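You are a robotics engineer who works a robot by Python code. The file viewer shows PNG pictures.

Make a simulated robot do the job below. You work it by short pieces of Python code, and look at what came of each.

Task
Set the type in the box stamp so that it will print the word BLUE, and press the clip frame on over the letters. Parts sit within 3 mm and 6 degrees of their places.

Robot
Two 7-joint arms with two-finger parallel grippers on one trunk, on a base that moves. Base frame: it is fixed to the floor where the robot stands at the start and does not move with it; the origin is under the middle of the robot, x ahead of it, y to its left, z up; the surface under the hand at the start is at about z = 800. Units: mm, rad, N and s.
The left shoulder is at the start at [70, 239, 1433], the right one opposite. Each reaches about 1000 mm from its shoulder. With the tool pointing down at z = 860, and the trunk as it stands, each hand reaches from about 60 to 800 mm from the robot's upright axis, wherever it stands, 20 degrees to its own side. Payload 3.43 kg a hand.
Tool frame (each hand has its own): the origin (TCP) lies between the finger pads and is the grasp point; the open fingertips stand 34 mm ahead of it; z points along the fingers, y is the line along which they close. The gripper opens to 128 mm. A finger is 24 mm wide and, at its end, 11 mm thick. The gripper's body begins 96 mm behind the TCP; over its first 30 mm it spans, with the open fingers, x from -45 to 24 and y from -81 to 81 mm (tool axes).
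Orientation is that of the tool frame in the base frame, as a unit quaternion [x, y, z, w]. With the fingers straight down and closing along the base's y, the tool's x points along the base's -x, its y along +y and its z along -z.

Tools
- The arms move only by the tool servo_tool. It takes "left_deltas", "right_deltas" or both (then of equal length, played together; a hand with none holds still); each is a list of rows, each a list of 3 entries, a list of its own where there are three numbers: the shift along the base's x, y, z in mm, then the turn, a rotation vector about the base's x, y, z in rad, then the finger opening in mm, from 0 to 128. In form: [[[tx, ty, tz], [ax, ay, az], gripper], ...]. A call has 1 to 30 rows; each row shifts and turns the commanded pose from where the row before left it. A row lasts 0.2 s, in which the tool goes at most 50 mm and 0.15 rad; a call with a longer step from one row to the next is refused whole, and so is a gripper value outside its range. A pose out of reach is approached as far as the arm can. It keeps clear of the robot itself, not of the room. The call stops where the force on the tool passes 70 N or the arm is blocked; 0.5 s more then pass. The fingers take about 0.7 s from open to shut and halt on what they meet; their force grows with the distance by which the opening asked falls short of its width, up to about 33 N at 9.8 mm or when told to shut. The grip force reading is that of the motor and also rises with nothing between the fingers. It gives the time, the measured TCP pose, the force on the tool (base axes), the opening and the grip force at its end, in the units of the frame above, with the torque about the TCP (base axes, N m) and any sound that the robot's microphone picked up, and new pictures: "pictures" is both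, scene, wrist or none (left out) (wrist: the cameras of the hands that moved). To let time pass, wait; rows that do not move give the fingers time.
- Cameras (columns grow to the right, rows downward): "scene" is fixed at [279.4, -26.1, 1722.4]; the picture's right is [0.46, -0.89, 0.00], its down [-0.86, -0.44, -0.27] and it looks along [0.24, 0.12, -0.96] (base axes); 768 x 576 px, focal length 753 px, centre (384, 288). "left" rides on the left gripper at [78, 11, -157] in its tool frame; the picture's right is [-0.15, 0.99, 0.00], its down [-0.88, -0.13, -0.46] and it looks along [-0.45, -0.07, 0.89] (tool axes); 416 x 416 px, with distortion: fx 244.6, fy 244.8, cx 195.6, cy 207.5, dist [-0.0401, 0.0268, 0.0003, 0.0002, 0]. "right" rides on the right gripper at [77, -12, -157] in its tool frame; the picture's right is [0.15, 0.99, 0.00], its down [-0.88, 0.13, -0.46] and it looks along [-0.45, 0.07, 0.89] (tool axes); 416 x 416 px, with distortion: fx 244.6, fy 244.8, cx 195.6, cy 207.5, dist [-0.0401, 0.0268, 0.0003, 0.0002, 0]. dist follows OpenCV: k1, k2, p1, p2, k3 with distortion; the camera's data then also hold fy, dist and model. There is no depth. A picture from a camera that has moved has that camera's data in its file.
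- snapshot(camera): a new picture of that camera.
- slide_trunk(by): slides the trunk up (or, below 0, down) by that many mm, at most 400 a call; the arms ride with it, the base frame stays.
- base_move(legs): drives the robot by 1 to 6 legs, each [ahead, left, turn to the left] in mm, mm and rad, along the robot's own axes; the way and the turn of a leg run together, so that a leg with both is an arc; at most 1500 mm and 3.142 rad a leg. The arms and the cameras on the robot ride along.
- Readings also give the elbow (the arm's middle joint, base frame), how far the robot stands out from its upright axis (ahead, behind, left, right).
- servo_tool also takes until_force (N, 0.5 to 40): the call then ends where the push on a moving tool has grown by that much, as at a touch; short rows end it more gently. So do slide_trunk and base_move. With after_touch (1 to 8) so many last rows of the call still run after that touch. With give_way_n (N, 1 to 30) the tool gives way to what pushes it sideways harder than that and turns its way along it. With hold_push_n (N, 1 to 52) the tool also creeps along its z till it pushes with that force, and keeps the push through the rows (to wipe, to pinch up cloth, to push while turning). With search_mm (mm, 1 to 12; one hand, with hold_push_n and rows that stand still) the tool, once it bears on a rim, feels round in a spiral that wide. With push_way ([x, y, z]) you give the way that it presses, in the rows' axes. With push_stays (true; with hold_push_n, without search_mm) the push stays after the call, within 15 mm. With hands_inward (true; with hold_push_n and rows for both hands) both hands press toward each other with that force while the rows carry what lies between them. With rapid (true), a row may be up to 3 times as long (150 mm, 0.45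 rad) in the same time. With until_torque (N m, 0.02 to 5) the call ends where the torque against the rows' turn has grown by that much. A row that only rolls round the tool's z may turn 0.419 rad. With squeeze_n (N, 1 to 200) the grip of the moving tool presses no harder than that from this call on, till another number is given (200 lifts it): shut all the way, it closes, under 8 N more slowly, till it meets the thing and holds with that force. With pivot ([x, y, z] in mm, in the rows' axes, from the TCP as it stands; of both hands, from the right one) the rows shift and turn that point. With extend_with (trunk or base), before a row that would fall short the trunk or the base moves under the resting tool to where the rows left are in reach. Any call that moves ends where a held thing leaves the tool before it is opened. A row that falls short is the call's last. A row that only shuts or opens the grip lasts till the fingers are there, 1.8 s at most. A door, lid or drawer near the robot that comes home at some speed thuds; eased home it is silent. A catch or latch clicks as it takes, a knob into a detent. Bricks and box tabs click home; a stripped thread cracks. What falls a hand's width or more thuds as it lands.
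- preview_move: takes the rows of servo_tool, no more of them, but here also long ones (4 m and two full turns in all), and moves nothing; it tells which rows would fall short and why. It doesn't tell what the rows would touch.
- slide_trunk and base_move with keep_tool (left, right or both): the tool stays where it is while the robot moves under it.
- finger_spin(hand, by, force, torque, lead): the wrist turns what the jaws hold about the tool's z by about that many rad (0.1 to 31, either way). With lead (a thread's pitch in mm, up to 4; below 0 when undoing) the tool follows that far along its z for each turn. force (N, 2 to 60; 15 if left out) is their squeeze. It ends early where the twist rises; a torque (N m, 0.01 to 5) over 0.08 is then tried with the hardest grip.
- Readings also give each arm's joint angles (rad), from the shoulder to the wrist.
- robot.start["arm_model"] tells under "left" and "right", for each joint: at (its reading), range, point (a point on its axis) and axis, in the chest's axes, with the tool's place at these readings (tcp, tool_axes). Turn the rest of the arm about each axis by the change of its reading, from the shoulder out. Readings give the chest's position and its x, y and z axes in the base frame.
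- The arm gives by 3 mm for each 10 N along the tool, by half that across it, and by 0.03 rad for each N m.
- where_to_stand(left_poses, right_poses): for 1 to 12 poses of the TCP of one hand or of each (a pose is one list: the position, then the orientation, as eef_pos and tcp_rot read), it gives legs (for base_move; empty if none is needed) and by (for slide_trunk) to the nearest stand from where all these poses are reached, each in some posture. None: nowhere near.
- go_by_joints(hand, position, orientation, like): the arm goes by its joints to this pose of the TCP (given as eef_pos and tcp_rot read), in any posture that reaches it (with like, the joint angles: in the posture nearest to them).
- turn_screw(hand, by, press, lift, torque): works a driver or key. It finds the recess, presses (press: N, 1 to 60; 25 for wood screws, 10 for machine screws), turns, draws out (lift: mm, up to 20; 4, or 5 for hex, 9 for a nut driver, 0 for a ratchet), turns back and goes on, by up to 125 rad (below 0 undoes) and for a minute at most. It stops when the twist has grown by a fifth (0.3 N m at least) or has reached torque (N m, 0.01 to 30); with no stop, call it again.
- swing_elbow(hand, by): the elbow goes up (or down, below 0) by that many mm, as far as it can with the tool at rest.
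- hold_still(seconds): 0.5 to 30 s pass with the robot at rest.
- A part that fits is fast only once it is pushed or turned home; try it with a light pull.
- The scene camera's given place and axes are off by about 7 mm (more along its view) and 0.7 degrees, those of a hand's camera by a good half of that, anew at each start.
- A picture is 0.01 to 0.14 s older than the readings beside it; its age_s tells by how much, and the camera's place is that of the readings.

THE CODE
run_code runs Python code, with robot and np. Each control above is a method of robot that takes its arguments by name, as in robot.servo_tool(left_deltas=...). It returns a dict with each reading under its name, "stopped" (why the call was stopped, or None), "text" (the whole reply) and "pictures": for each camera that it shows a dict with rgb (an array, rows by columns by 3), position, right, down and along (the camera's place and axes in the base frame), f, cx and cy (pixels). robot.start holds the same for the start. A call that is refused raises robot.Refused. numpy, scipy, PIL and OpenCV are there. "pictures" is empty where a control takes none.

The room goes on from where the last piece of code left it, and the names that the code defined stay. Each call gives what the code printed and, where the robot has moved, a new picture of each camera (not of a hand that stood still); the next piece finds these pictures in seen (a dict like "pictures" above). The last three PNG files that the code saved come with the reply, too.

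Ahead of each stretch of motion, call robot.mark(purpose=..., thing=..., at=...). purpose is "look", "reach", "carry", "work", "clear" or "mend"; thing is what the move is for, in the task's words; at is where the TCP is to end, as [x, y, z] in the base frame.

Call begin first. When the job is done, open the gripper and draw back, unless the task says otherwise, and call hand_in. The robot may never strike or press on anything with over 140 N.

Request:
begin()

```text
The code runs in /workdir/runs/start0.
time: 0.0
left_eef_pos: [732.1, 69.7, 1030.9]
left_tcp_rot: [-0.001, 1.0, 0.0, 0.0]
left_force: [1.1, -0.7, -0.2]
left_moment: [0.01, 0.02, 0.02]
left_width: 128.0
left_gripper_force: 0.1
left_joint angles: [1.058, 0.127, -0.944, 1.049, 0.848, -1.724, 0.696]
left_elbow: [450.5, 268.9, 1238.7]
right_eef_pos: [428.7, -111.0, 1195.8]
right_tcp_rot: [0.001, 1.0, 0.0, -0.001]
right_force: [0.3, 0.0, -0.4]
right_moment: [0.01, 0.05, -0.01]
right_width: 127.9
right_gripper_force: 0.0
right_joint angles: [1.515, 0.581, -1.503, 2.32, 1.56, -1.632, 1.737]
right_elbow: [446.2, -447.8, 1416.5]
trunk travel left (down, up): [-913.0, 27.0]
robot x, y, heading: [-1.9, 0.9, -0.001]
stands out: [786.0, 299.0, 355.0, 517.0]
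chest position: [6.4, -0.2, 1432.6]
chest axes: [[1.0, 0.0, -0.0046], [0.0, 1.0, 0.0006], [0.0046, -0.0006, 1.0]]
at 0 s; pictures: scene, right, left
```

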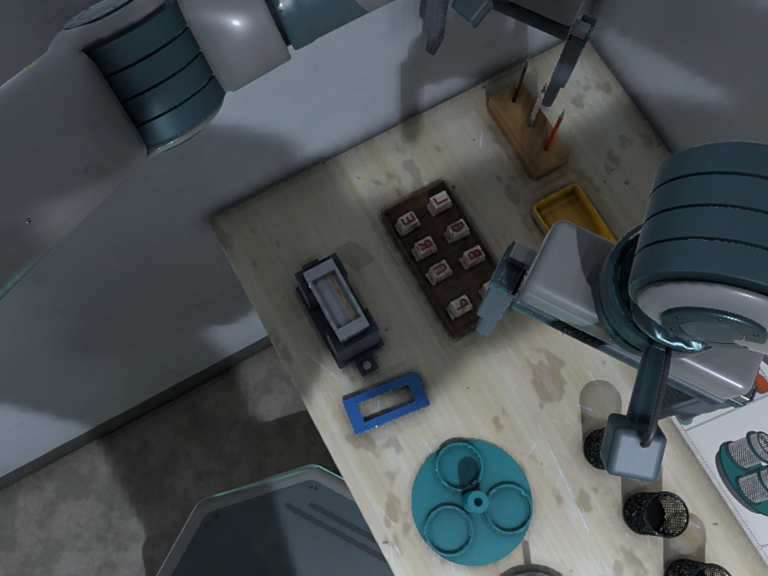

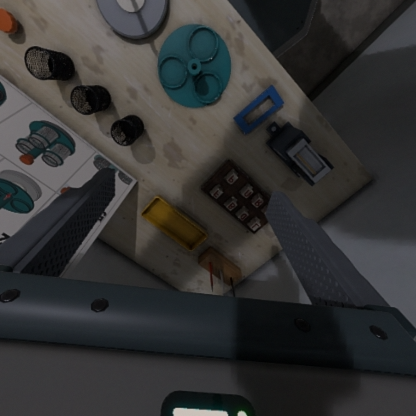

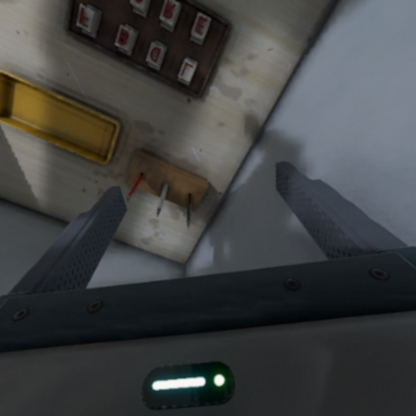

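```python
import cv2, json
from PIL import Image
print(robot.start.keys())
P=robot.start['pictures']
for k,v in P.items():
    print(k,{a:(b if a!='rgb' else b.shape) for a,b in v.items()})
def crop(img,box,s,name):
    x0,y0,x1,y1=box
    im=Image.fromarray(np.asarray(img).astype(np.uint8)).crop(box).resize((int((x1-x0)*s),int((y1-y0)*s)),Image.LANCZOS)
    im.save(name); return im
crop(P['scene']['rgb'],(280,240,450,445),5,'a.png')
crop(P['scene']['rgb'],(370,170,530,350),6,'b.png')
crop(P['right']['rgb'],(190,70,350,240),6,'c.png')
print(robot.start['arm_model'])
```

```text
dict_keys(['stopped', 'text', 'time', 'left_eef_pos', 'left_tcp_rot', 'left_force', 'left_moment', 'left_width', 'left_gripper_force', 'left_joint angles', 'left_elbow', 'right_eef_pos', 'right_tcp_rot', 'right_force', 'right_moment', 'right_width', 'right_gripper_force', 'right_joint angles', 'right_elbow', 'trunk travel left (down, up)', 'robot x, y, heading', 'stands out', 'chest position', 'chest axes', 'pictures', 'arm_model'])
scene {'position': array([ 279.4,  -26.1, 1722.4]), 'right': array([ 0.4592, -0.8883,  0.    ]), 'down': array([-0.8555, -0.4423, -0.2693]), 'along': array([ 0.2393,  0.1237, -0.963 ]), 'f': 752.7, 'cx': 384.0, 'cy': 288.0, 'age_s': 0.082, 'rgb': (576, 768, 3)}
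right {'position': array([ 350.2, -123.4, 1353.1]), 'right': array([-1.436e-01,  9.897e-01,  1.000e-04]), 'down': array([0.8816, 0.1278, 0.4543]), 'along': array([ 0.4495,  0.0653, -0.8909]), 'f': 244.6, 'cx': 195.6, 'cy': 207.5, 'fy': 244.8, 'dist': array([-0.0401,  0.0268,  0.0003,  0.0002,  0.    ]), 'model': 'radial', 'age_s': 0.038, 'rgb': (416, 416, 3)}
left {'position': array([ 653.6,   82.7, 1188.4]), 'right': array([1.447e-01, 9.894e-01, 9.000e-04]), 'down': array([ 0.8816, -0.1294,  0.454 ]), 'along': array([ 0.4493, -0.065 , -0.891 ]), 'f': 244.6, 'cx': 195.6, 'cy': 207.5, 'fy': 244.8, 'dist': array([-0.0401,  0.0268,  0.0003,  0.0002,  0.    ]), 'model': 'radial', 'age_s': 0.035, 'rgb': (416, 416, 3)}
{'left': {'at': [1.05749, 0.12706, -0.94457, 1.04894, 0.84788, -1.72491, 0.69604], 'range': [[-1.15192, 2.96706], [-0.40143, 2.56563], [-2.56563, 2.56563], [0.03491, 2.51327], [-2.86234, 2.86234], [-2.00713, 2.00713], [-3.00197, 3.00197]], 'point': [[63.4, 164.1, 0.6], [63.4, 240.2, 0.5], [174.7, 256.5, -61.6], [446.8, 268.2, -191.4], [546.7, 216.6, -195.3], [720.0, 71.6, -158.7], [720.5, 71.6, -213.7]], 'axis': [[0.0, -1.0, 0.0006], [0.487, 0.0005, 0.8734], [-0.8664, -0.1265, 0.4831], [-0.3297, -0.5818, -0.7435], [-0.757, 0.6335, -0.16], [-0.6411, -0.7674, -0.0051], [-0.0083, 0.0003, 1.0]], 'slides': [False, False, False, False, False, False, False], 'tcp': [722.0, 71.5, -394.7], 'tool_axes': [[-1.0, -0.0001, -0.0083], [-0.0001, 1.0, -0.0003], [0.0083, -0.0003, -1.0]]}, 'right': {'at': [1.51495, 0.58172, -1.50203, 2.31972, 1.55998, -1.63188, 1.73695], 'range': [[-1.15192, 2.96706], [-0.40143, 2.56563], [-2.56563, 2.56563], [0.03491, 2.51327], [-2.86234, 2.86234], [-2.00713, 2.00713], [-3.00197, 3.00197]], 'point': [[63.4, -162.5, 0.8], [63.4, -238.6, 0.8], [170.6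, -309.3, -4.7], [438.9, -446.8, -16.1], [453.3, -335.4, -9.9], [415.7, -110.0, 3.4], [416.1, -110.1, -51.6]], 'axis': [[0.0, -1.0, 0.0006], [-0.0512, -0.0006, -0.9987], [0.8344, -0.5495, -0.0424], [0.0133, -0.0568, 0.9983], [-0.1645, 0.9846, 0.0583], [0.9864, 0.1644, 0.007], [0.0074, -0.0017, -1.0]], 'slides': [False, False, False, False, False, False, False], 'tcp': [417.4, -110.4, -232.6], 'tool_axes': [[-1.0, 0.0009, -0.0074], [0.001, 1.0, -0.0016], [0.0074, -0.0017, -1.0]]}}
at 0 s; pictures: a.png, b.png, c.png
```

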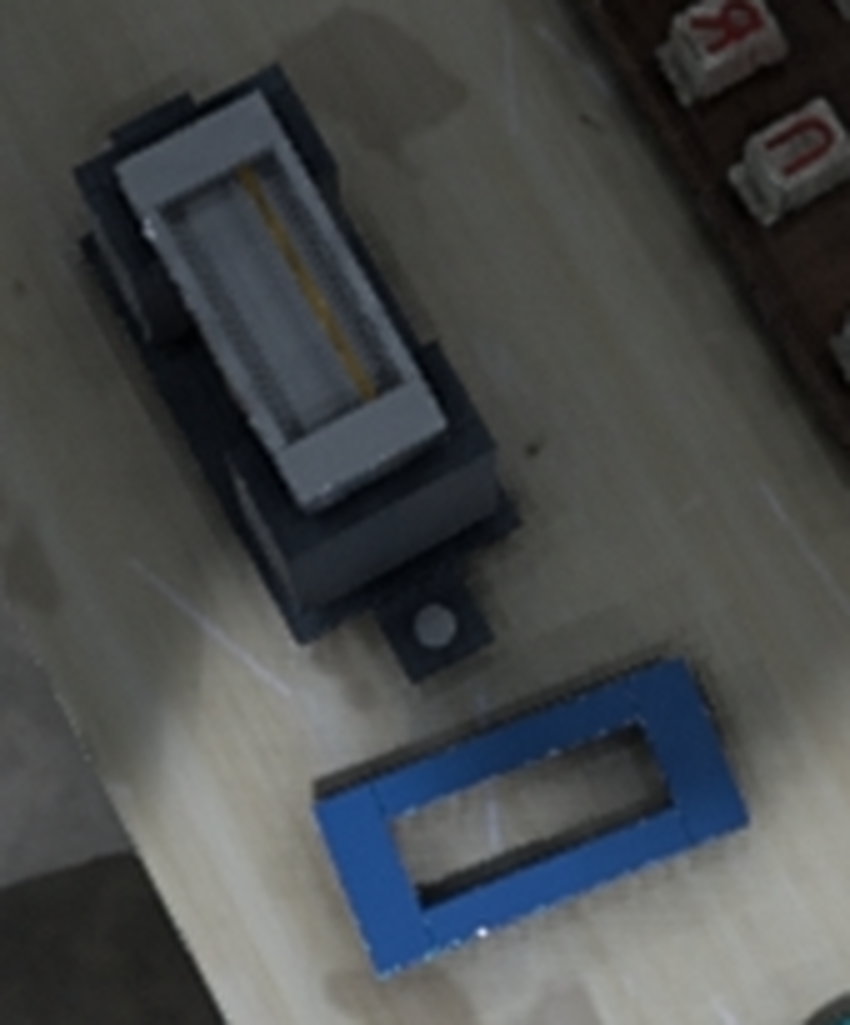

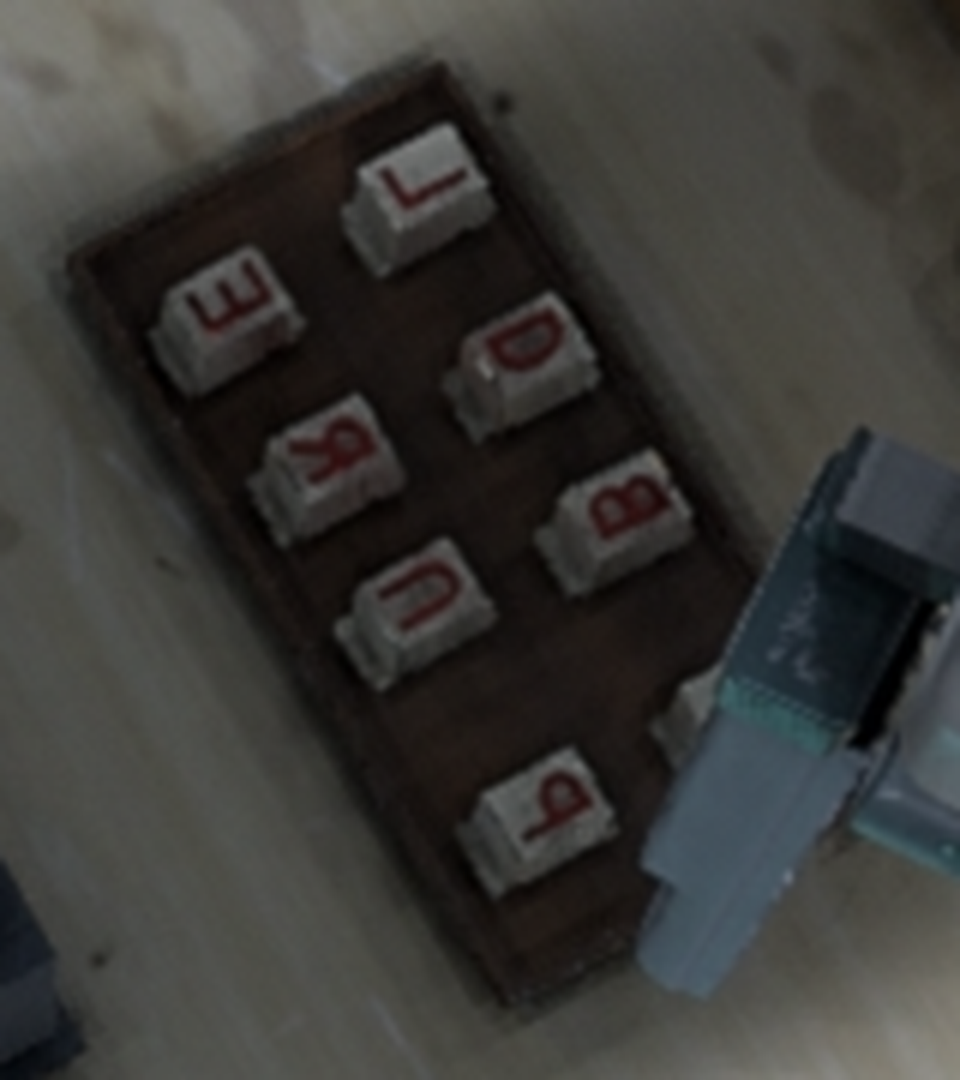

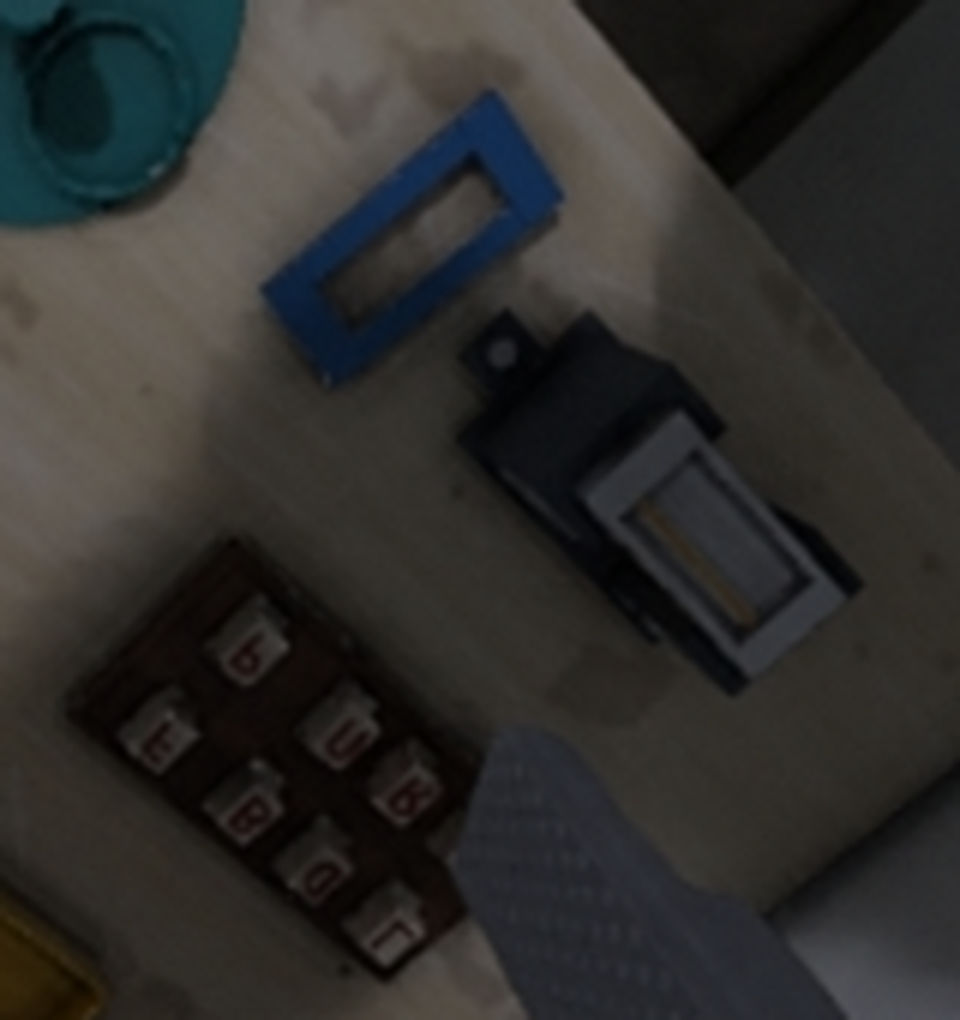

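```python
def proj(c,X):
    X=np.asarray(X,float); d=X-c['position']
    x=d@c['right']; y=d@c['down']; z=d@c['along']
    a=x/z; b=y/z
    if 'dist' in c:
        k1,k2,p1,p2,k3=c['dist']; r2=a*a+b*b
        s=1+k1*r2+k2*r2*r2+k3*r2**3
        a,b=a*s+2*p1*a*b+p2*(r2+2*a*a), b*s+p1*(r2+2*b*b)+2*p2*a*b
    return np.stack([c['cx']+c['f']*a, c['cy']+c.get('fy',c['f'])*b],-1)
def ray(c,u,v):
    if 'dist' in c:
        K=np.array([[c['f'],0,c['cx']],[0,c['fy'],c['cy']],[0,0,1]])
        a,b=cv2.undistortPoints(np.array([[[u,v]]],float),K,np.array(c['dist'])).ravel()
    else: a,b=(u-c['cx'])/c['f'],(v-c['cy'])/c['f']
    d=c['right']*a+c['down']*b+c['along']; return d/np.linalg.norm(d)
def hit(c,u,v,z):
    d=ray(c,u,v); return c['position']+d*(z-c['position'][2])/d[2]
def tri(obs):
    A=np.zeros((3,3)); b=np.zeros(3)
    for c,u,v in obs:
        d=ray(c,u,v); M=np.eye(3)-np.outer(d,d); A+=M; b+=M@c['position']
    X=np.linalg.solve(A,b)
    return X,[np.round(proj(c,X)-[u,v],1) for c,u,v in obs]
def ortho(c,x0,x1,y0,y1,z,s,name=None,gain=1.0,grid=20,gamma=1.0):
    # up = +x, left = +y
    xs=x1-(np.arange(int((x1-x0)*s))+.5)/s; ys=y1-(np.arange(int((y1-y0)*s))+.5)/s
    XX,YY=np.meshgrid(xs,ys,indexing='ij')
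    uv=proj(c,np.stack([XX,YY,np.full_like(XX,z)],-1)).astype(np.float32)
    im=cv2.remap(np.asarray(c['rgb']).astype(np.uint8),uv[...,0],uv[...,1],cv2.INTER_CUBIC)
    im=(255*np.clip(im/255.*gain,0,1)**gamma).astype(np.uint8).copy()
    if grid:
        for x in range(int(np.ceil(x0/grid)*grid),int(x1),grid):
            r=int((x1-x)*s); cv2.line(im,(0,r),(10,r),(255,255,0),1); cv2.putText(im,str(x),(12,r+4),0,0.4,(255,255,0),1)
            for y in range(int(np.ceil(y0/grid)*grid),int(y1),grid):
                cv2.circle(im,(int((y1-y)*s),r),1,(0,255,255),-1)
        for y in range(int(np.ceil(y0/grid)*grid),int(y1),grid):
            q=int((y1-y)*s); cv2.line(im,(q,0),(q,10),(255,255,0),1); cv2.putText(im,str(y),(q-12,22),0,0.4,(255,255,0),1)
    if name: Image.fromarray(im).save(name)
    return im
ortho(P['scene'],280,720,-200,300,820,2,'a.png',gain=1.6,grid=50)
ortho(P['right'],280,720,-200,300,820,2,'b.png',gain=2.2,grid=50)
ortho(P['left'],440,640,-60,180,825,4,'c.png',gain=2.0,grid=20)
```

```text
at 0 s; pictures: a.png, b.png, c.png
```

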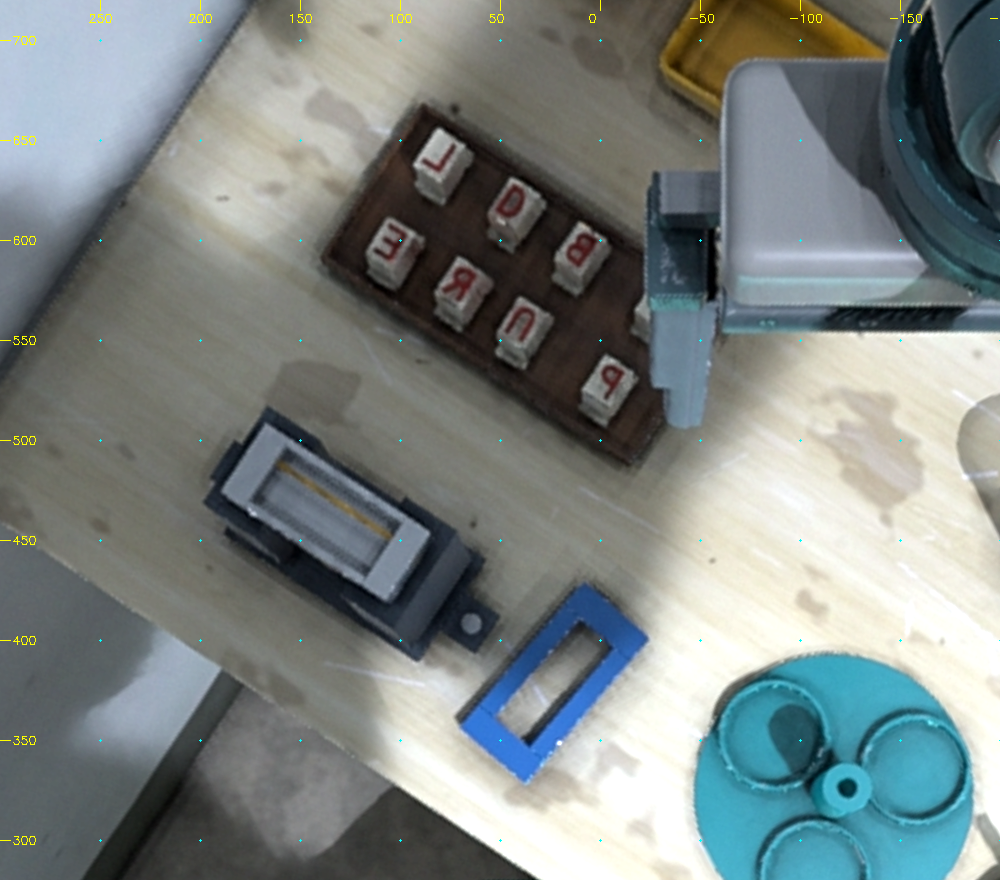

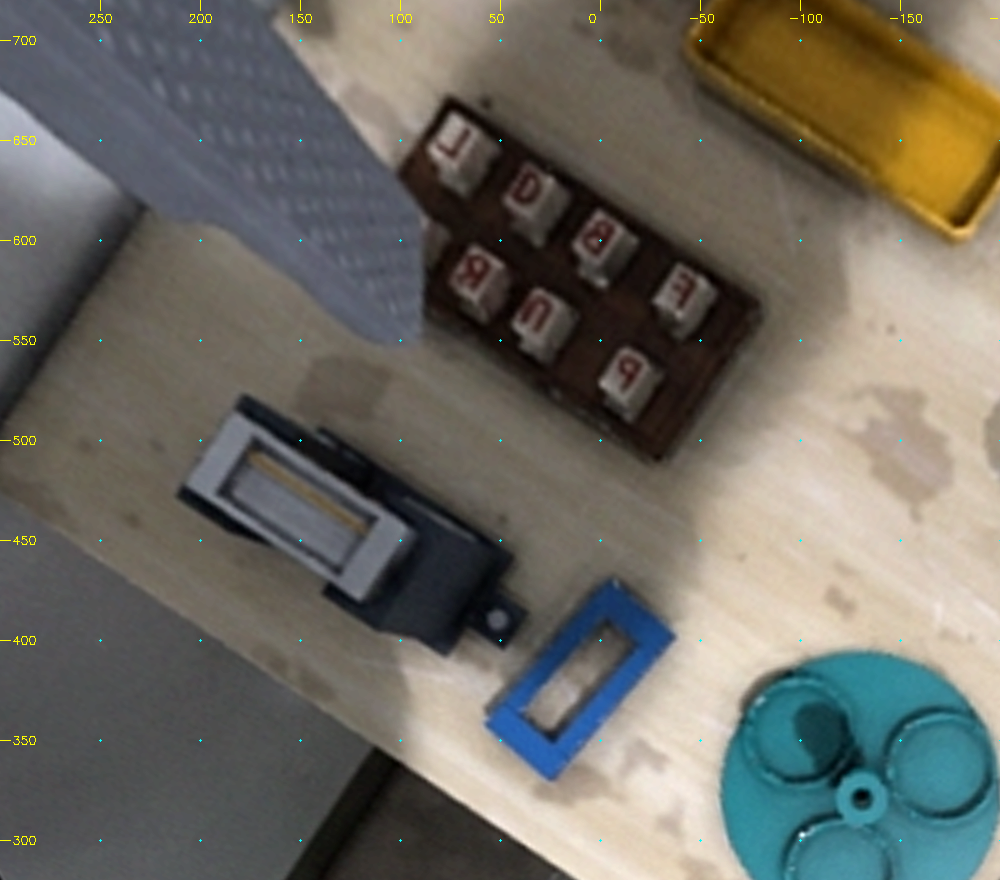

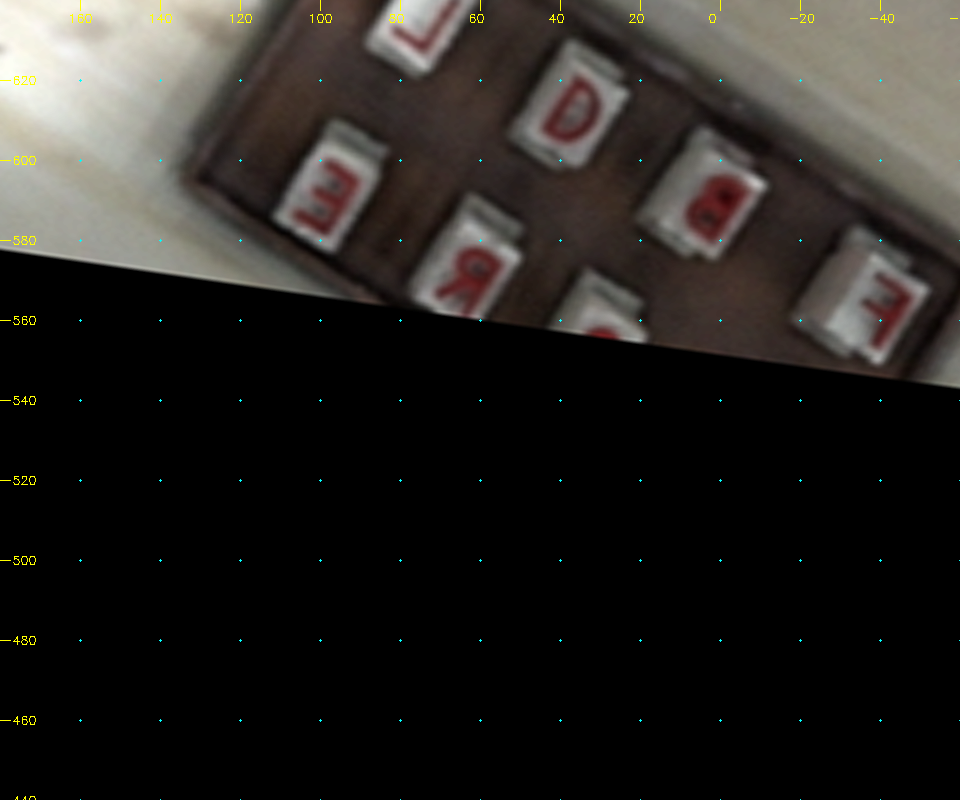

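```python
def avg(cam,n=6):
    cs=[robot.snapshot(camera=cam)['pictures'][cam] for i in range(n)]
    c=dict(cs[0]); st=np.stack([np.asarray(x['rgb'],float) for x in cs]); c['rgb']=st.mean(0); print(cam,'noise',st.std(0).mean()); return c
S0=avg('scene'); L0=avg('left'); R0=avg('right')
def crop(img,box,s,name=None,gain=1.0,gamma=1.0,ticks=0):
    x0,y0,x1,y1=box
    a=np.asarray(img,np.float32)[y0:y1,x0:x1]
    a=cv2.resize(a,None,fx=s,fy=s,interpolation=cv2.INTER_CUBIC)
    a=(255*np.clip(a/255*gain,0,1)**gamma).astype(np.uint8).copy()
    if ticks:
        for x in range(int(np.ceil(x0/ticks)*ticks),x1,ticks):
            q=int((x-x0+.5)*s); cv2.line(a,(q,0),(q,8),(255,255,0),1); cv2.putText(a,str(x),(q-12,20),0,0.4,(255,255,0),1)
            for y in range(int(np.ceil(y0/ticks)*ticks),y1,ticks):
                cv2.circle(a,(q,int((y-y0+.5)*s)),1,(0,255,255),-1)
        for y in range(int(np.ceil(y0/ticks)*ticks),y1,ticks):
            q=int((y-y0+.5)*s); cv2.line(a,(0,q),(8,q),(255,255,0),1); cv2.putText(a,str(y),(10,q+4),0,0.4,(255,255,0),1)
    if name: Image.fromarray(a).save(name)
    return a
crop(S0['rgb'],(385,180,495,300),9,'a.png',gain=1.8,gamma=0.8,ticks=10)
crop(L0['rgb'],(65,0,225,100),7,'b.png',gain=1.8,gamma=0.8,ticks=10)
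crop(S0['rgb'],(285,245,395,385),8,'c.png',gain=2,gamma=0.7,ticks=10)
```

```text
scene noise 0.6778920313168239
left noise 2.8478446821950363
right noise 4.261858565282136
at 0 s; pictures: a.png, b.png, c.png
```

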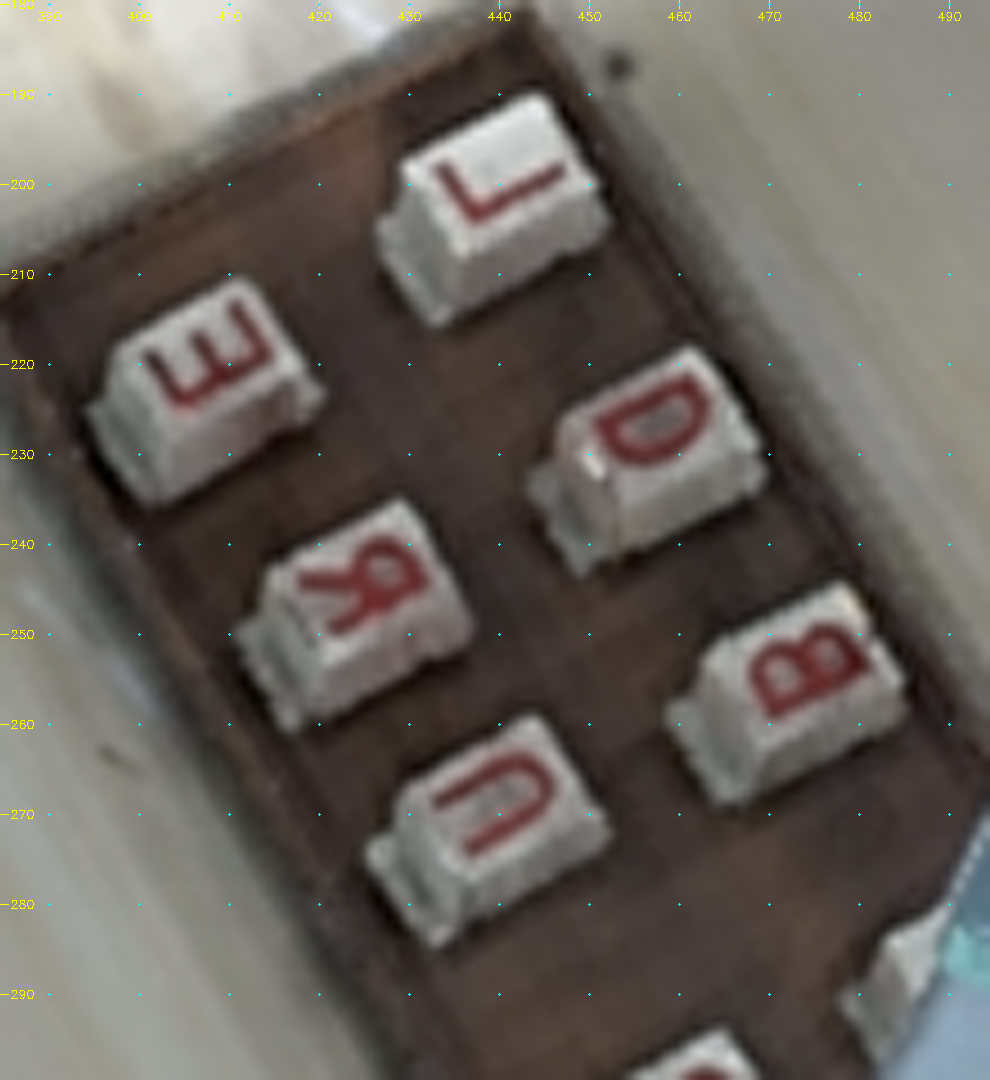

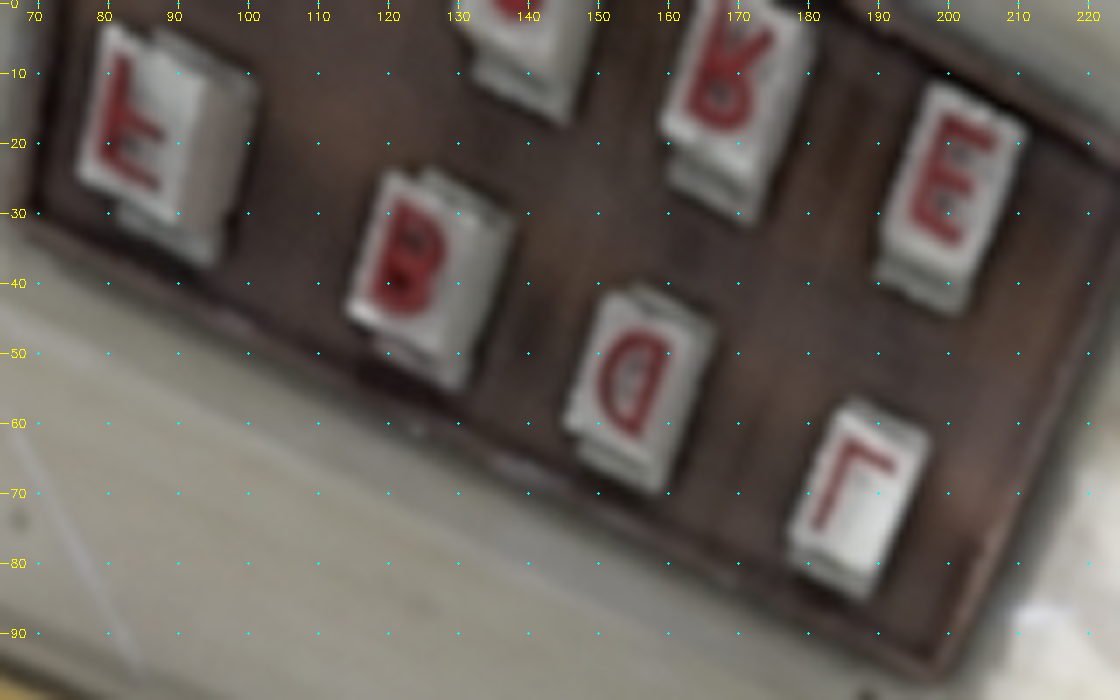

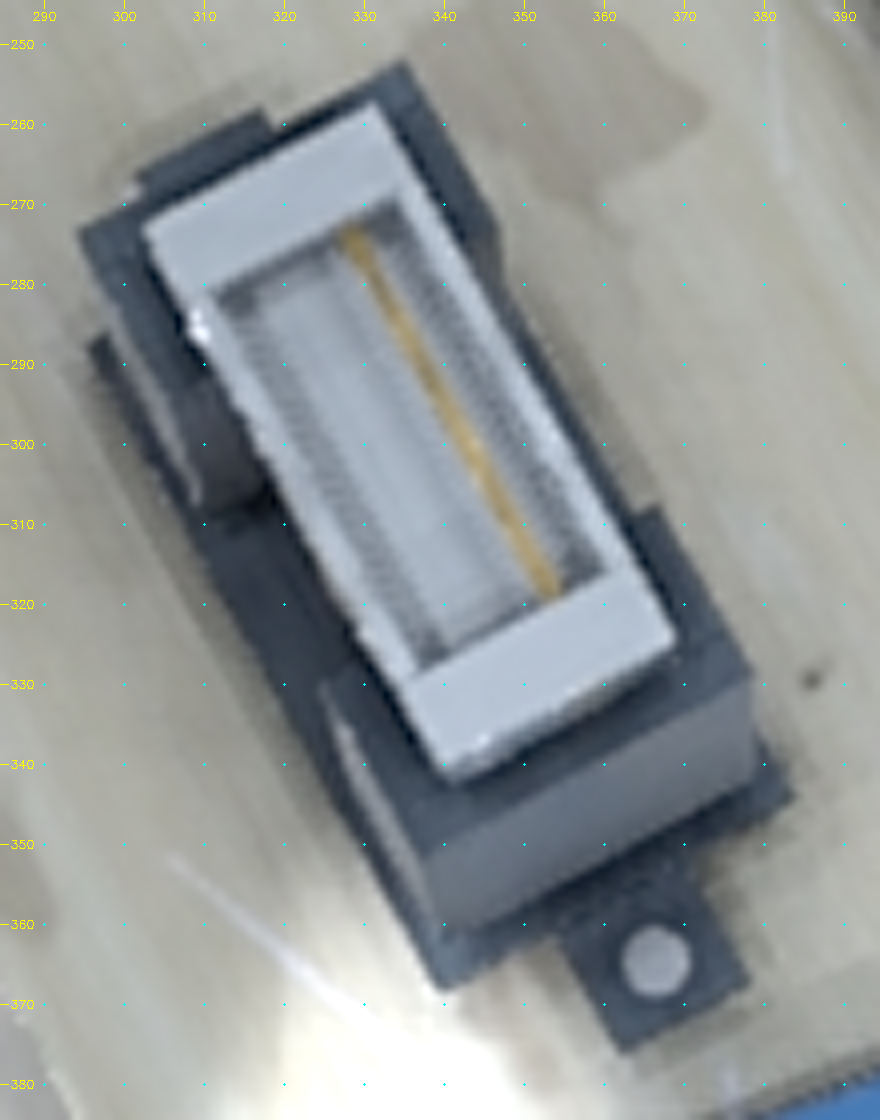

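```python
R0=avg('right',16); L0=avg('left',12)
crop(R0['rgb'],(230,80,340,190),9,'a.png',gain=2.8,gamma=0.8,ticks=10)
crop(R0['rgb'],(195,155,280,240),11,'b.png',gain=2.8,gamma=0.8,ticks=10)
crop(S0['rgb'],(335,360,440,440),9,'c.png',gain=1.5,gamma=0.8,ticks=10)
```

```text
right noise 3.4534990124788303
left noise 4.1594601811235234
at 0 s; pictures: a.png, b.png, c.png
```

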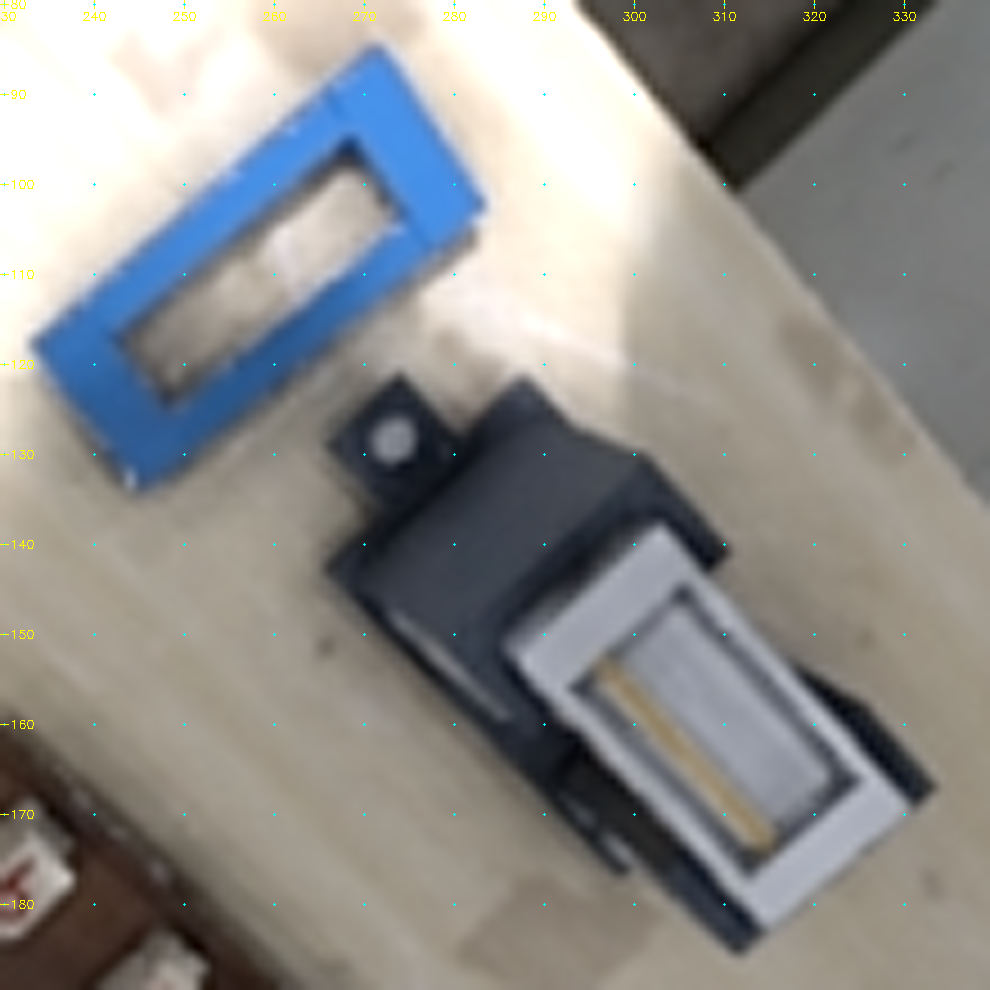

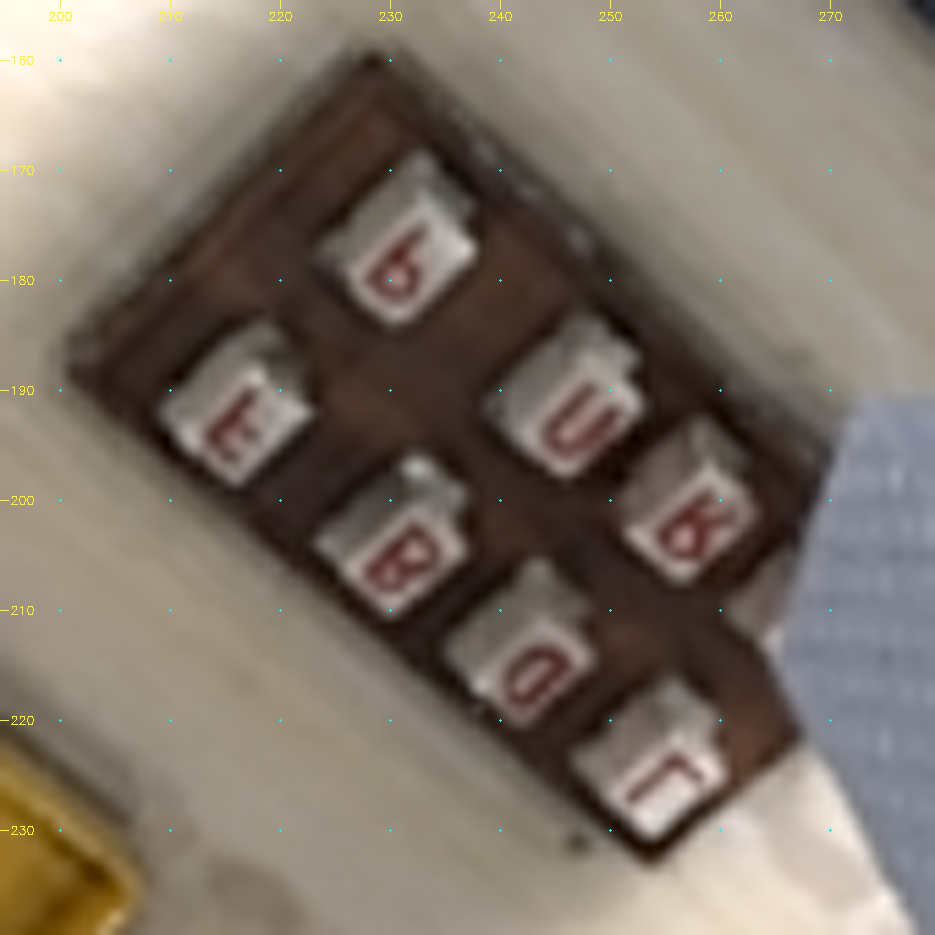

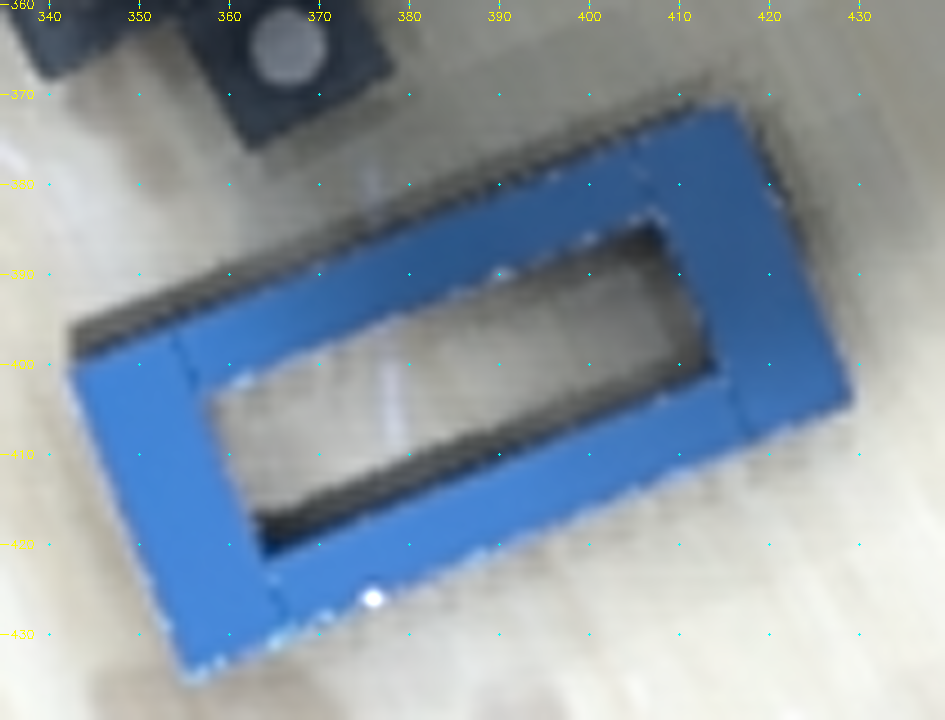

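```python
from scipy.spatial.transform import Rotation as Rot
from scipy.optimize import least_squares
from scipy import ndimage as ndi
def redblobs(c,box,thr=0.12):
    x0,y0,x1,y1=box; a=np.asarray(c['rgb'],float)[y0:y1,x0:x1]
    r=(a[...,0]-(a[...,1]+a[...,2])/2)
    m=r>thr
    lab,n=ndi.label(m,np.ones((3,3))); out=[]
    for i in range(1,n+1):
        mm=lab==i
        if mm.sum()<10: continue
        mm=ndi.binary_dilation(mm,iterations=1); w=np.clip(r-thr*0.4,0,None)*mm
        yy,xx=np.indices(r.shape); out.append((round((xx*w).sum()/w.sum()+x0,2),round((yy*w).sum()/w.sum()+y0,2),int(mm.sum())))
    return out
print(redblobs(S0,(385,180,495,330),20)); print(redblobs(R0,(200,160,270,235),13)); print(redblobs(L0,(65,0,225,100),22))
```

```text
[(np.float64(407.12), np.float64(222.54), 28), (np.float64(454.62), np.float64(227.91), 44), (np.float64(426.15), np.float64(244.43), 88), (np.float64(473.71), np.float64(254.5), 77), (np.float64(440.57), np.float64(271.39), 24), (np.float64(463.52), np.float64(304.29), 36)]
[(np.float64(257.67), np.float64(202.73), 21), (np.float64(202.36), np.float64(231.5), 45)]
[(np.float64(138.36), np.float64(0.58), 18), (np.float64(168.19), np.float64(10.91), 113), (np.float64(81.15), np.float64(15.69), 54), (np.float64(198.25), np.float64(27.71), 66), (np.float64(122.28), np.float64(37.59), 116)]
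at 0 s; pictures: none, as the robot has not moved
```

```python
def adj(c,p):
    # p: shift (3) and turn (3) in the camera's own axes
    M=np.stack([c['right'],c['down'],c['along']],1)
    U_,_,Vt=np.linalg.svd(M); M=U_@Vt
    d=dict(c); d['position']=c['position']+M@p[:3]; M2=M@Rot.from_rotvec(p[3:6]).as_matrix()
    d['right'],d['down'],d['along']=M2.T; return d
CAM={'S0':(S0,'scene'),'R0':(R0,'right'),'L0':(L0,'left')}
OBS={
'sLN':{'S0':(302.4,273.0),'R0':(331.2,168.7)},'sLF':{'S0':(331.4,257.3),'R0':(314.8,183.1)},
'sRF':{'S0':(369.4,324.3),'R0':(285.4,151.2)},'sRN':{'S0':(341.0,342.4),'R0':(302.8,137.6)},
'hLN':{'S0':(311.0,281.6),'R0':(325.3,165.9)},'hLF':{'S0':(334.5,269.0),'R0':(313.1,176.7)},
'hRF':{'S0':(361.0,316.0),'R0':(292.8,155.9)},'hRN':{'S0':(337.3,329.1),'R0':(305.6,144.5)},
'bolt':{'S0':(366.6,364.6),'R0':(273.2,128.4)},'spot1':{'S0':(385.9,329.5),'R0':(265.6,151.2)},
'spot2':{'S0':(453.2,186.9),'R0':(246.9,231.1),'L0':(188.4,98.8)},
'fNL':{'S0':(342.1,400.3),'R0':(283.7,102.6)},'fFL':{'S0':(415.9,370.6),'R0':(244.5,134.4)},
'fFR':{'S0':(429.5,404.2),'R0':(232.9,117.6)},'fNR':{'S0':(355.3,435.6),'R0':(271.5,84.2)},
'Lc':{'S0':(438.1,203.4),'L0':(184.9,62.6),'R0':(255.6,223.8)},
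'D':{'S0':(457.3,226.2),'L0':(154.8,54.5),'R0':(243.1,216.0)},
'B':{'S0':(474.3,253.9),'L0':(122.8,36.4),'R0':(231.0,205.6)},
'Rl':{'S0':(428.1,242.3),'L0':(167.4,13.8),'R0':(256.3,204.0)},
'U':{'S0':(439.7,268.7),'R0':(247.2,193.1)},
'E':{'S0':(407.8,218.9),'L0':(200.6,25.2)},
}
ZP={'spot1':(800,2),'spot2':(800,2)}
SAME=[['sLN','sLF','sRF','sRN','hLN','hLF','hRF','hRN'],['fNL','fFL','fFR','fNR'],['Lc','D','B','Rl','U','E'],['spot1','spot2']]
def BA(verbose=True):
    names=list(OBS); mounts=['scene','left','right']
    X0=[tri([(CAM[k][0],*uv) for k,uv in OBS[n].items()])[0] for n in names]
    def un(x): return {m:x[6*i:6*i+6] for i,m in enumerate(mounts)}, dict(zip(names,x[18:].reshape(-1,3)))
    def res(x):
        mp,X=un(x); r=[]
        for m in mounts:
            sp,sr=((4,4,7),0.008) if m=='scene' else ((2.5,2.5,3),0.005)
            r+=list(mp[m][:3]/sp)+list(mp[m][3:]/sr)
        cs={k:adj(c,mp[m]) for k,(c,m) in CAM.items()}
        for n in names:
            for k,uv in OBS[n].items(): r+=list((proj(cs[k],X[n])-uv)/0.4)
        for n,(z,s) in ZP.items(): r.append((X[n][2]-z)/s)
        for g in SAME:
            zs=np.array([X[n][2] for n in g]); r+=list((zs-zs.mean())/0.2)
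        return np.array(r)
    s=least_squares(res,np.r_[np.zeros(18),np.ravel(X0)],x_scale='jac')
    mp,X=un(s.x)
    if verbose:
        print('cost',s.cost,len(s.fun))
        for m in mp: print(m,np.round(mp[m][:3],1),np.round(np.degrees(mp[m][3:]),2))
        for n in X: print(n,np.round(X[n],1),{k:np.round(proj(adj(CAM[k][0],mp[CAM[k][1]]),X[n])-uv,1).tolist() for k,uv in OBS[n].items()})
    return mp,X
np.set_printoptions(suppress=True,precision=3,linewidth=160)
MP,X=BA()
for a,b in [('sLN','sRN'),('sLF','sRF'),('sLN','sLF'),('sRN','sRF'),('hLN','hRN'),('hLF','hRF'),('hLN','hLF'),('hRN','hRF'),('fNL','fFL'),('fNR','fFR'),('fNL','fNR'),('fFL','fFR')]:
    d=X[b]-X[a]; print(a,b,round(np.linalg.norm(d),1),round(np.degrees(np.arctan2(d[1],d[0])),1))
```

```text
cost 27.509093674077 134
scene [-0.2  1.8 -8.9] [-0.17  0.38 -0.18]
left [-1.2  1.4 -0. ] [-0.14 -0.19  0.07]
right [ 1.7 -0.9  2.8] [ 0.25  0.29 -0.12]
sLN [456.5 166.2 890.7] {'S0': [-0.1, 0.2], 'R0': [-0.1, 0.4]}
sLF [489.4 145.2 890.7] {'S0': [0.2, -0.0], 'R0': [0.3, -0.1]}
sRF [438.1  67.9 890.7] {'S0': [0.4, 0.8], 'R0': [1.0, 1.2]}
sRN [405.6  88.  890.7] {'S0': [-0.2, -0.5], 'R0': [-0.7, -0.8]}
hLN [452.2 152.3 890.7] {'S0': [-0.0, 0.0], 'R0': [0.0, 0.1]}
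hLF [478.  135.6 890.7] {'S0': [-0.3, 0.2], 'R0': [-0.4, 0.4]}
hRF [442.8  81.8 890.7] {'S0': [-0.1, -0.0], 'R0': [-0.2, 0.0]}
hRN [417.2  98.7 890.7] {'S0': [0.0, -0.3], 'R0': [-0.1, -0.5]}
bolt [407.9  57.5 808.6] {'S0': [0.0, -0.0], 'R0': [-0.0, -0.0]}
spot1 [459.9  57.4 800.2] {'S0': [0.0, 0.0], 'R0': [0.0, 0.0]}
spot2 [673.7  67.1 800.2] {'S0': [-0.0, 0.1], 'R0': [0.3, -0.1], 'L0': [-0.1, 0.2]}
fNL [355.   63.5 809.9] {'S0': [-0.1, 0.0], 'R0': [-0.2, 0.1]}
fFL [429.2  -0.3 809.9] {'S0': [0.2, 0.0], 'R0': [0.4, -0.0]}
fFR [399.8 -33.2 809.9] {'S0': [-0.1, 0.1], 'R0': [-0.1, 0.2]}
fNR [325.3  29.3 809.9] {'S0': [0.0, -0.2], 'R0': [-0.0, -0.2]}
Lc [629.8  70.9 833.5] {'S0': [-0.1, 0.3], 'L0': [0.1, 0.4], 'R0': [0.0, -0.3]}
D [614.5  35.4 833.4] {'S0': [0.4, -0.4], 'L0': [0.1, -0.5], 'R0': [-0.1, 0.2]}
B [590.6   0.7 833.5] {'S0': [-0.0, -0.1], 'L0': [-0.1, -0.0], 'R0': [0.0, -0.1]}
Rl [577.3  58.8 833.5] {'S0': [-0.0, 0.1], 'L0': [0.0, 0.1], 'R0': [0.1, -0.2]}
U [553.2  30.6 833.5] {'S0': [0.0, -0.1], 'R0': [-0.0, -0.3]}
E [593.7  95.8 833.5] {'S0': [-0.0, -0.1], 'L0': [-0.1, -0.1]}
sLN sRN 93.3 -123.1
sLF sRF 92.8 -123.5
sLN sLF 39.0 -32.5
sRN sRF 38.2 -31.8
hLN hRN 64.1 -123.2
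hLF hRF 64.3 -123.2
hLN hLF 30.6 -32.9
hRN hRF 30.7 -33.3
fNL fFL 97.9 -40.7
fNR fFR 97.3 -40.0
fNL fNR 45.3 -131.0
fFL fFR 44.2 -131.7
at 0 s; pictures: none, as the robot has not moved
```

```python
def Ryaw(deg): return Rot.from_euler('z',deg,degrees=True)*Rot.from_quat([0,1,0,0])
LAST=robot.start
def pose(r=None):
    r=r or LAST; return np.array(r['left_eef_pos'],float),Rot.from_quat(r['left_tcp_rot'])
def yaw_of(R):
    y=R.as_matrix()[:,1]; return np.degrees(np.arctan2(y[1],y[0]))-90
def tilt_of(R):
    z=R.as_matrix()[:,2]; return np.degrees(z[:2])
p0,Rr=pose()
def prev(seq,p=None,y=0):
    p=p0.copy() if p is None else np.array(p,float); rows=[]
    for q,yy in seq:
        rows.append([list(map(float,np.array(q)-p)),[0,0,float(np.radians(yy-y))],40]); p=np.array(q,float); y=yy
    r=robot.preview_move(left_deltas=rows); print(r['text'])
prev([((594,96,905),57),((594,96,854),57),((560,110,960),57),((460,137,925),57),((553,30,950),57),((553,30,854),57),((500,80,960),-33),((452,124,925),-123),((630,71,854),-123),((443,110,925),-123),((590,0,854),-123),((435,97,925),-123),((377,15,930),-41),((377,15,836),-41),((400,60,950),-60)])
```

```text
every row is in reach
at 0 s; pictures: scene
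```

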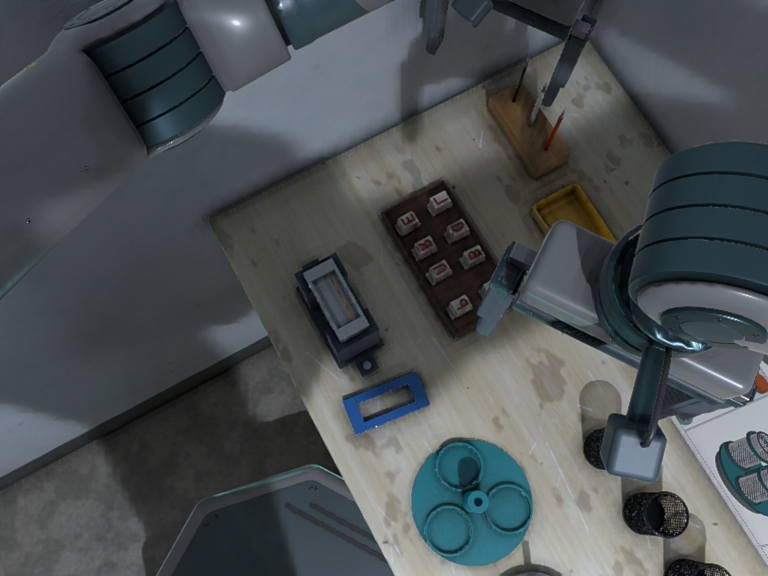

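```python
from scipy.interpolate import CubicSpline, PchipInterpolator
from scipy.spatial.transform import Slerp
LOG=[]
def mkrows(wps,yaw,g,vmax=35.,wmax=0.13,nmin=2,start=None,g0=None,rot_span=(0,1),g_span=(0,1),Rend=None):
    p,R=pose() if start is None else start
    pts=np.array([p]+[np.array(w,float) for w in wps])
    s=np.r_[0,np.cumsum(np.maximum(np.linalg.norm(np.diff(pts,axis=0),axis=1),1e-3))]; L=s[-1]
    f=PchipInterpolator(s/L,pts)
    y0=yaw_of(R); y0=(y0+213)%360-213
    dy=np.radians(yaw-y0)
    Rt=Ryaw(yaw) if Rend is None else Rend
    corr=(Rt*(Rot.from_rotvec([0,0,dy])*R).inv()).as_rotvec()
    g0=LAST['left_width'] if g0 is None else g0
    for n in range(nmin,31):
        t=np.linspace(0,1,n+1); e=0.5*t+0.5*(3*t*t-2*t**3)
        Q=f(e); a=np.clip((e-rot_span[0])/(rot_span[1]-rot_span[0]),0,1)
        Rs=[Rot.from_rotvec(corr*k)*Rot.from_rotvec([0,0,dy*k])*R for k in a]
        dP=np.diff(Q,axis=0); dR=np.array([(Rs[i+1]*Rs[i].inv()).as_rotvec() for i in range(n)])
        if np.linalg.norm(dP,axis=1).max()<=vmax and np.linalg.norm(dR,axis=1).max()<=wmax: break
    b=np.clip((e[1:]-g_span[0])/(g_span[1]-g_span[0]),0,1)
    G=g0+(g-g0)*b
    return [[dP[i].tolist(),dR[i].tolist(),float(np.clip(G[i],0,128))] for i in range(n)]
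def show(r):
    p,R=pose(r)
    print('t',r['time'],'stop',r['stopped'],'p',p,'yaw %.2f'%yaw_of(R),'tilt',tilt_of(R),'F',r['left_force'],'M',r['left_moment'],'w',r['left_width'],'gf',r['left_gripper_force'])
    for l in r['text'].split('\n'):
        if not l.startswith(('left_','right_','time','trunk','robot x','stands','chest')): print('  |',l)
def servo(rows,**k):
    global LAST
    r=robot.servo_tool(left_deltas=rows,**k); LAST=r; LOG.append(r); show(r); return r
robot.mark(purpose='reach',thing='letter E',at=[594,96,854])
r=servo(mkrows([(640,92,985),(594,96,905)],57,40,rot_span=(0,0.9)))
L1=avg('left',12)
crop(L1['rgb'],(0,0,416,416),2.4,'a.png',gain=1.6,gamma=0.8,ticks=50)
```

```text
t 1.8 stop stopped in row 5 (left hand): the arm was blocked; the commanded pose is now the measured one p [ 695.5   79.  1019.8] yaw 10.44 tilt [0.207 0.249] F [-0.1, 1.7, 0.6] M [-0.24, 0.01, -0.03] w 89.0 gf 0.1
  | left joints allow a turn about the tool's z of: [4.014, -2.618]
  | the left forearm leant on something, up to 28 N
  | stops so far: 1
  | stopped in row 5 (left hand): the arm was blocked; the commanded pose is now the measured one
left noise 2.3957171357924487
at 2 s; pictures: scene, left, a.png
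```

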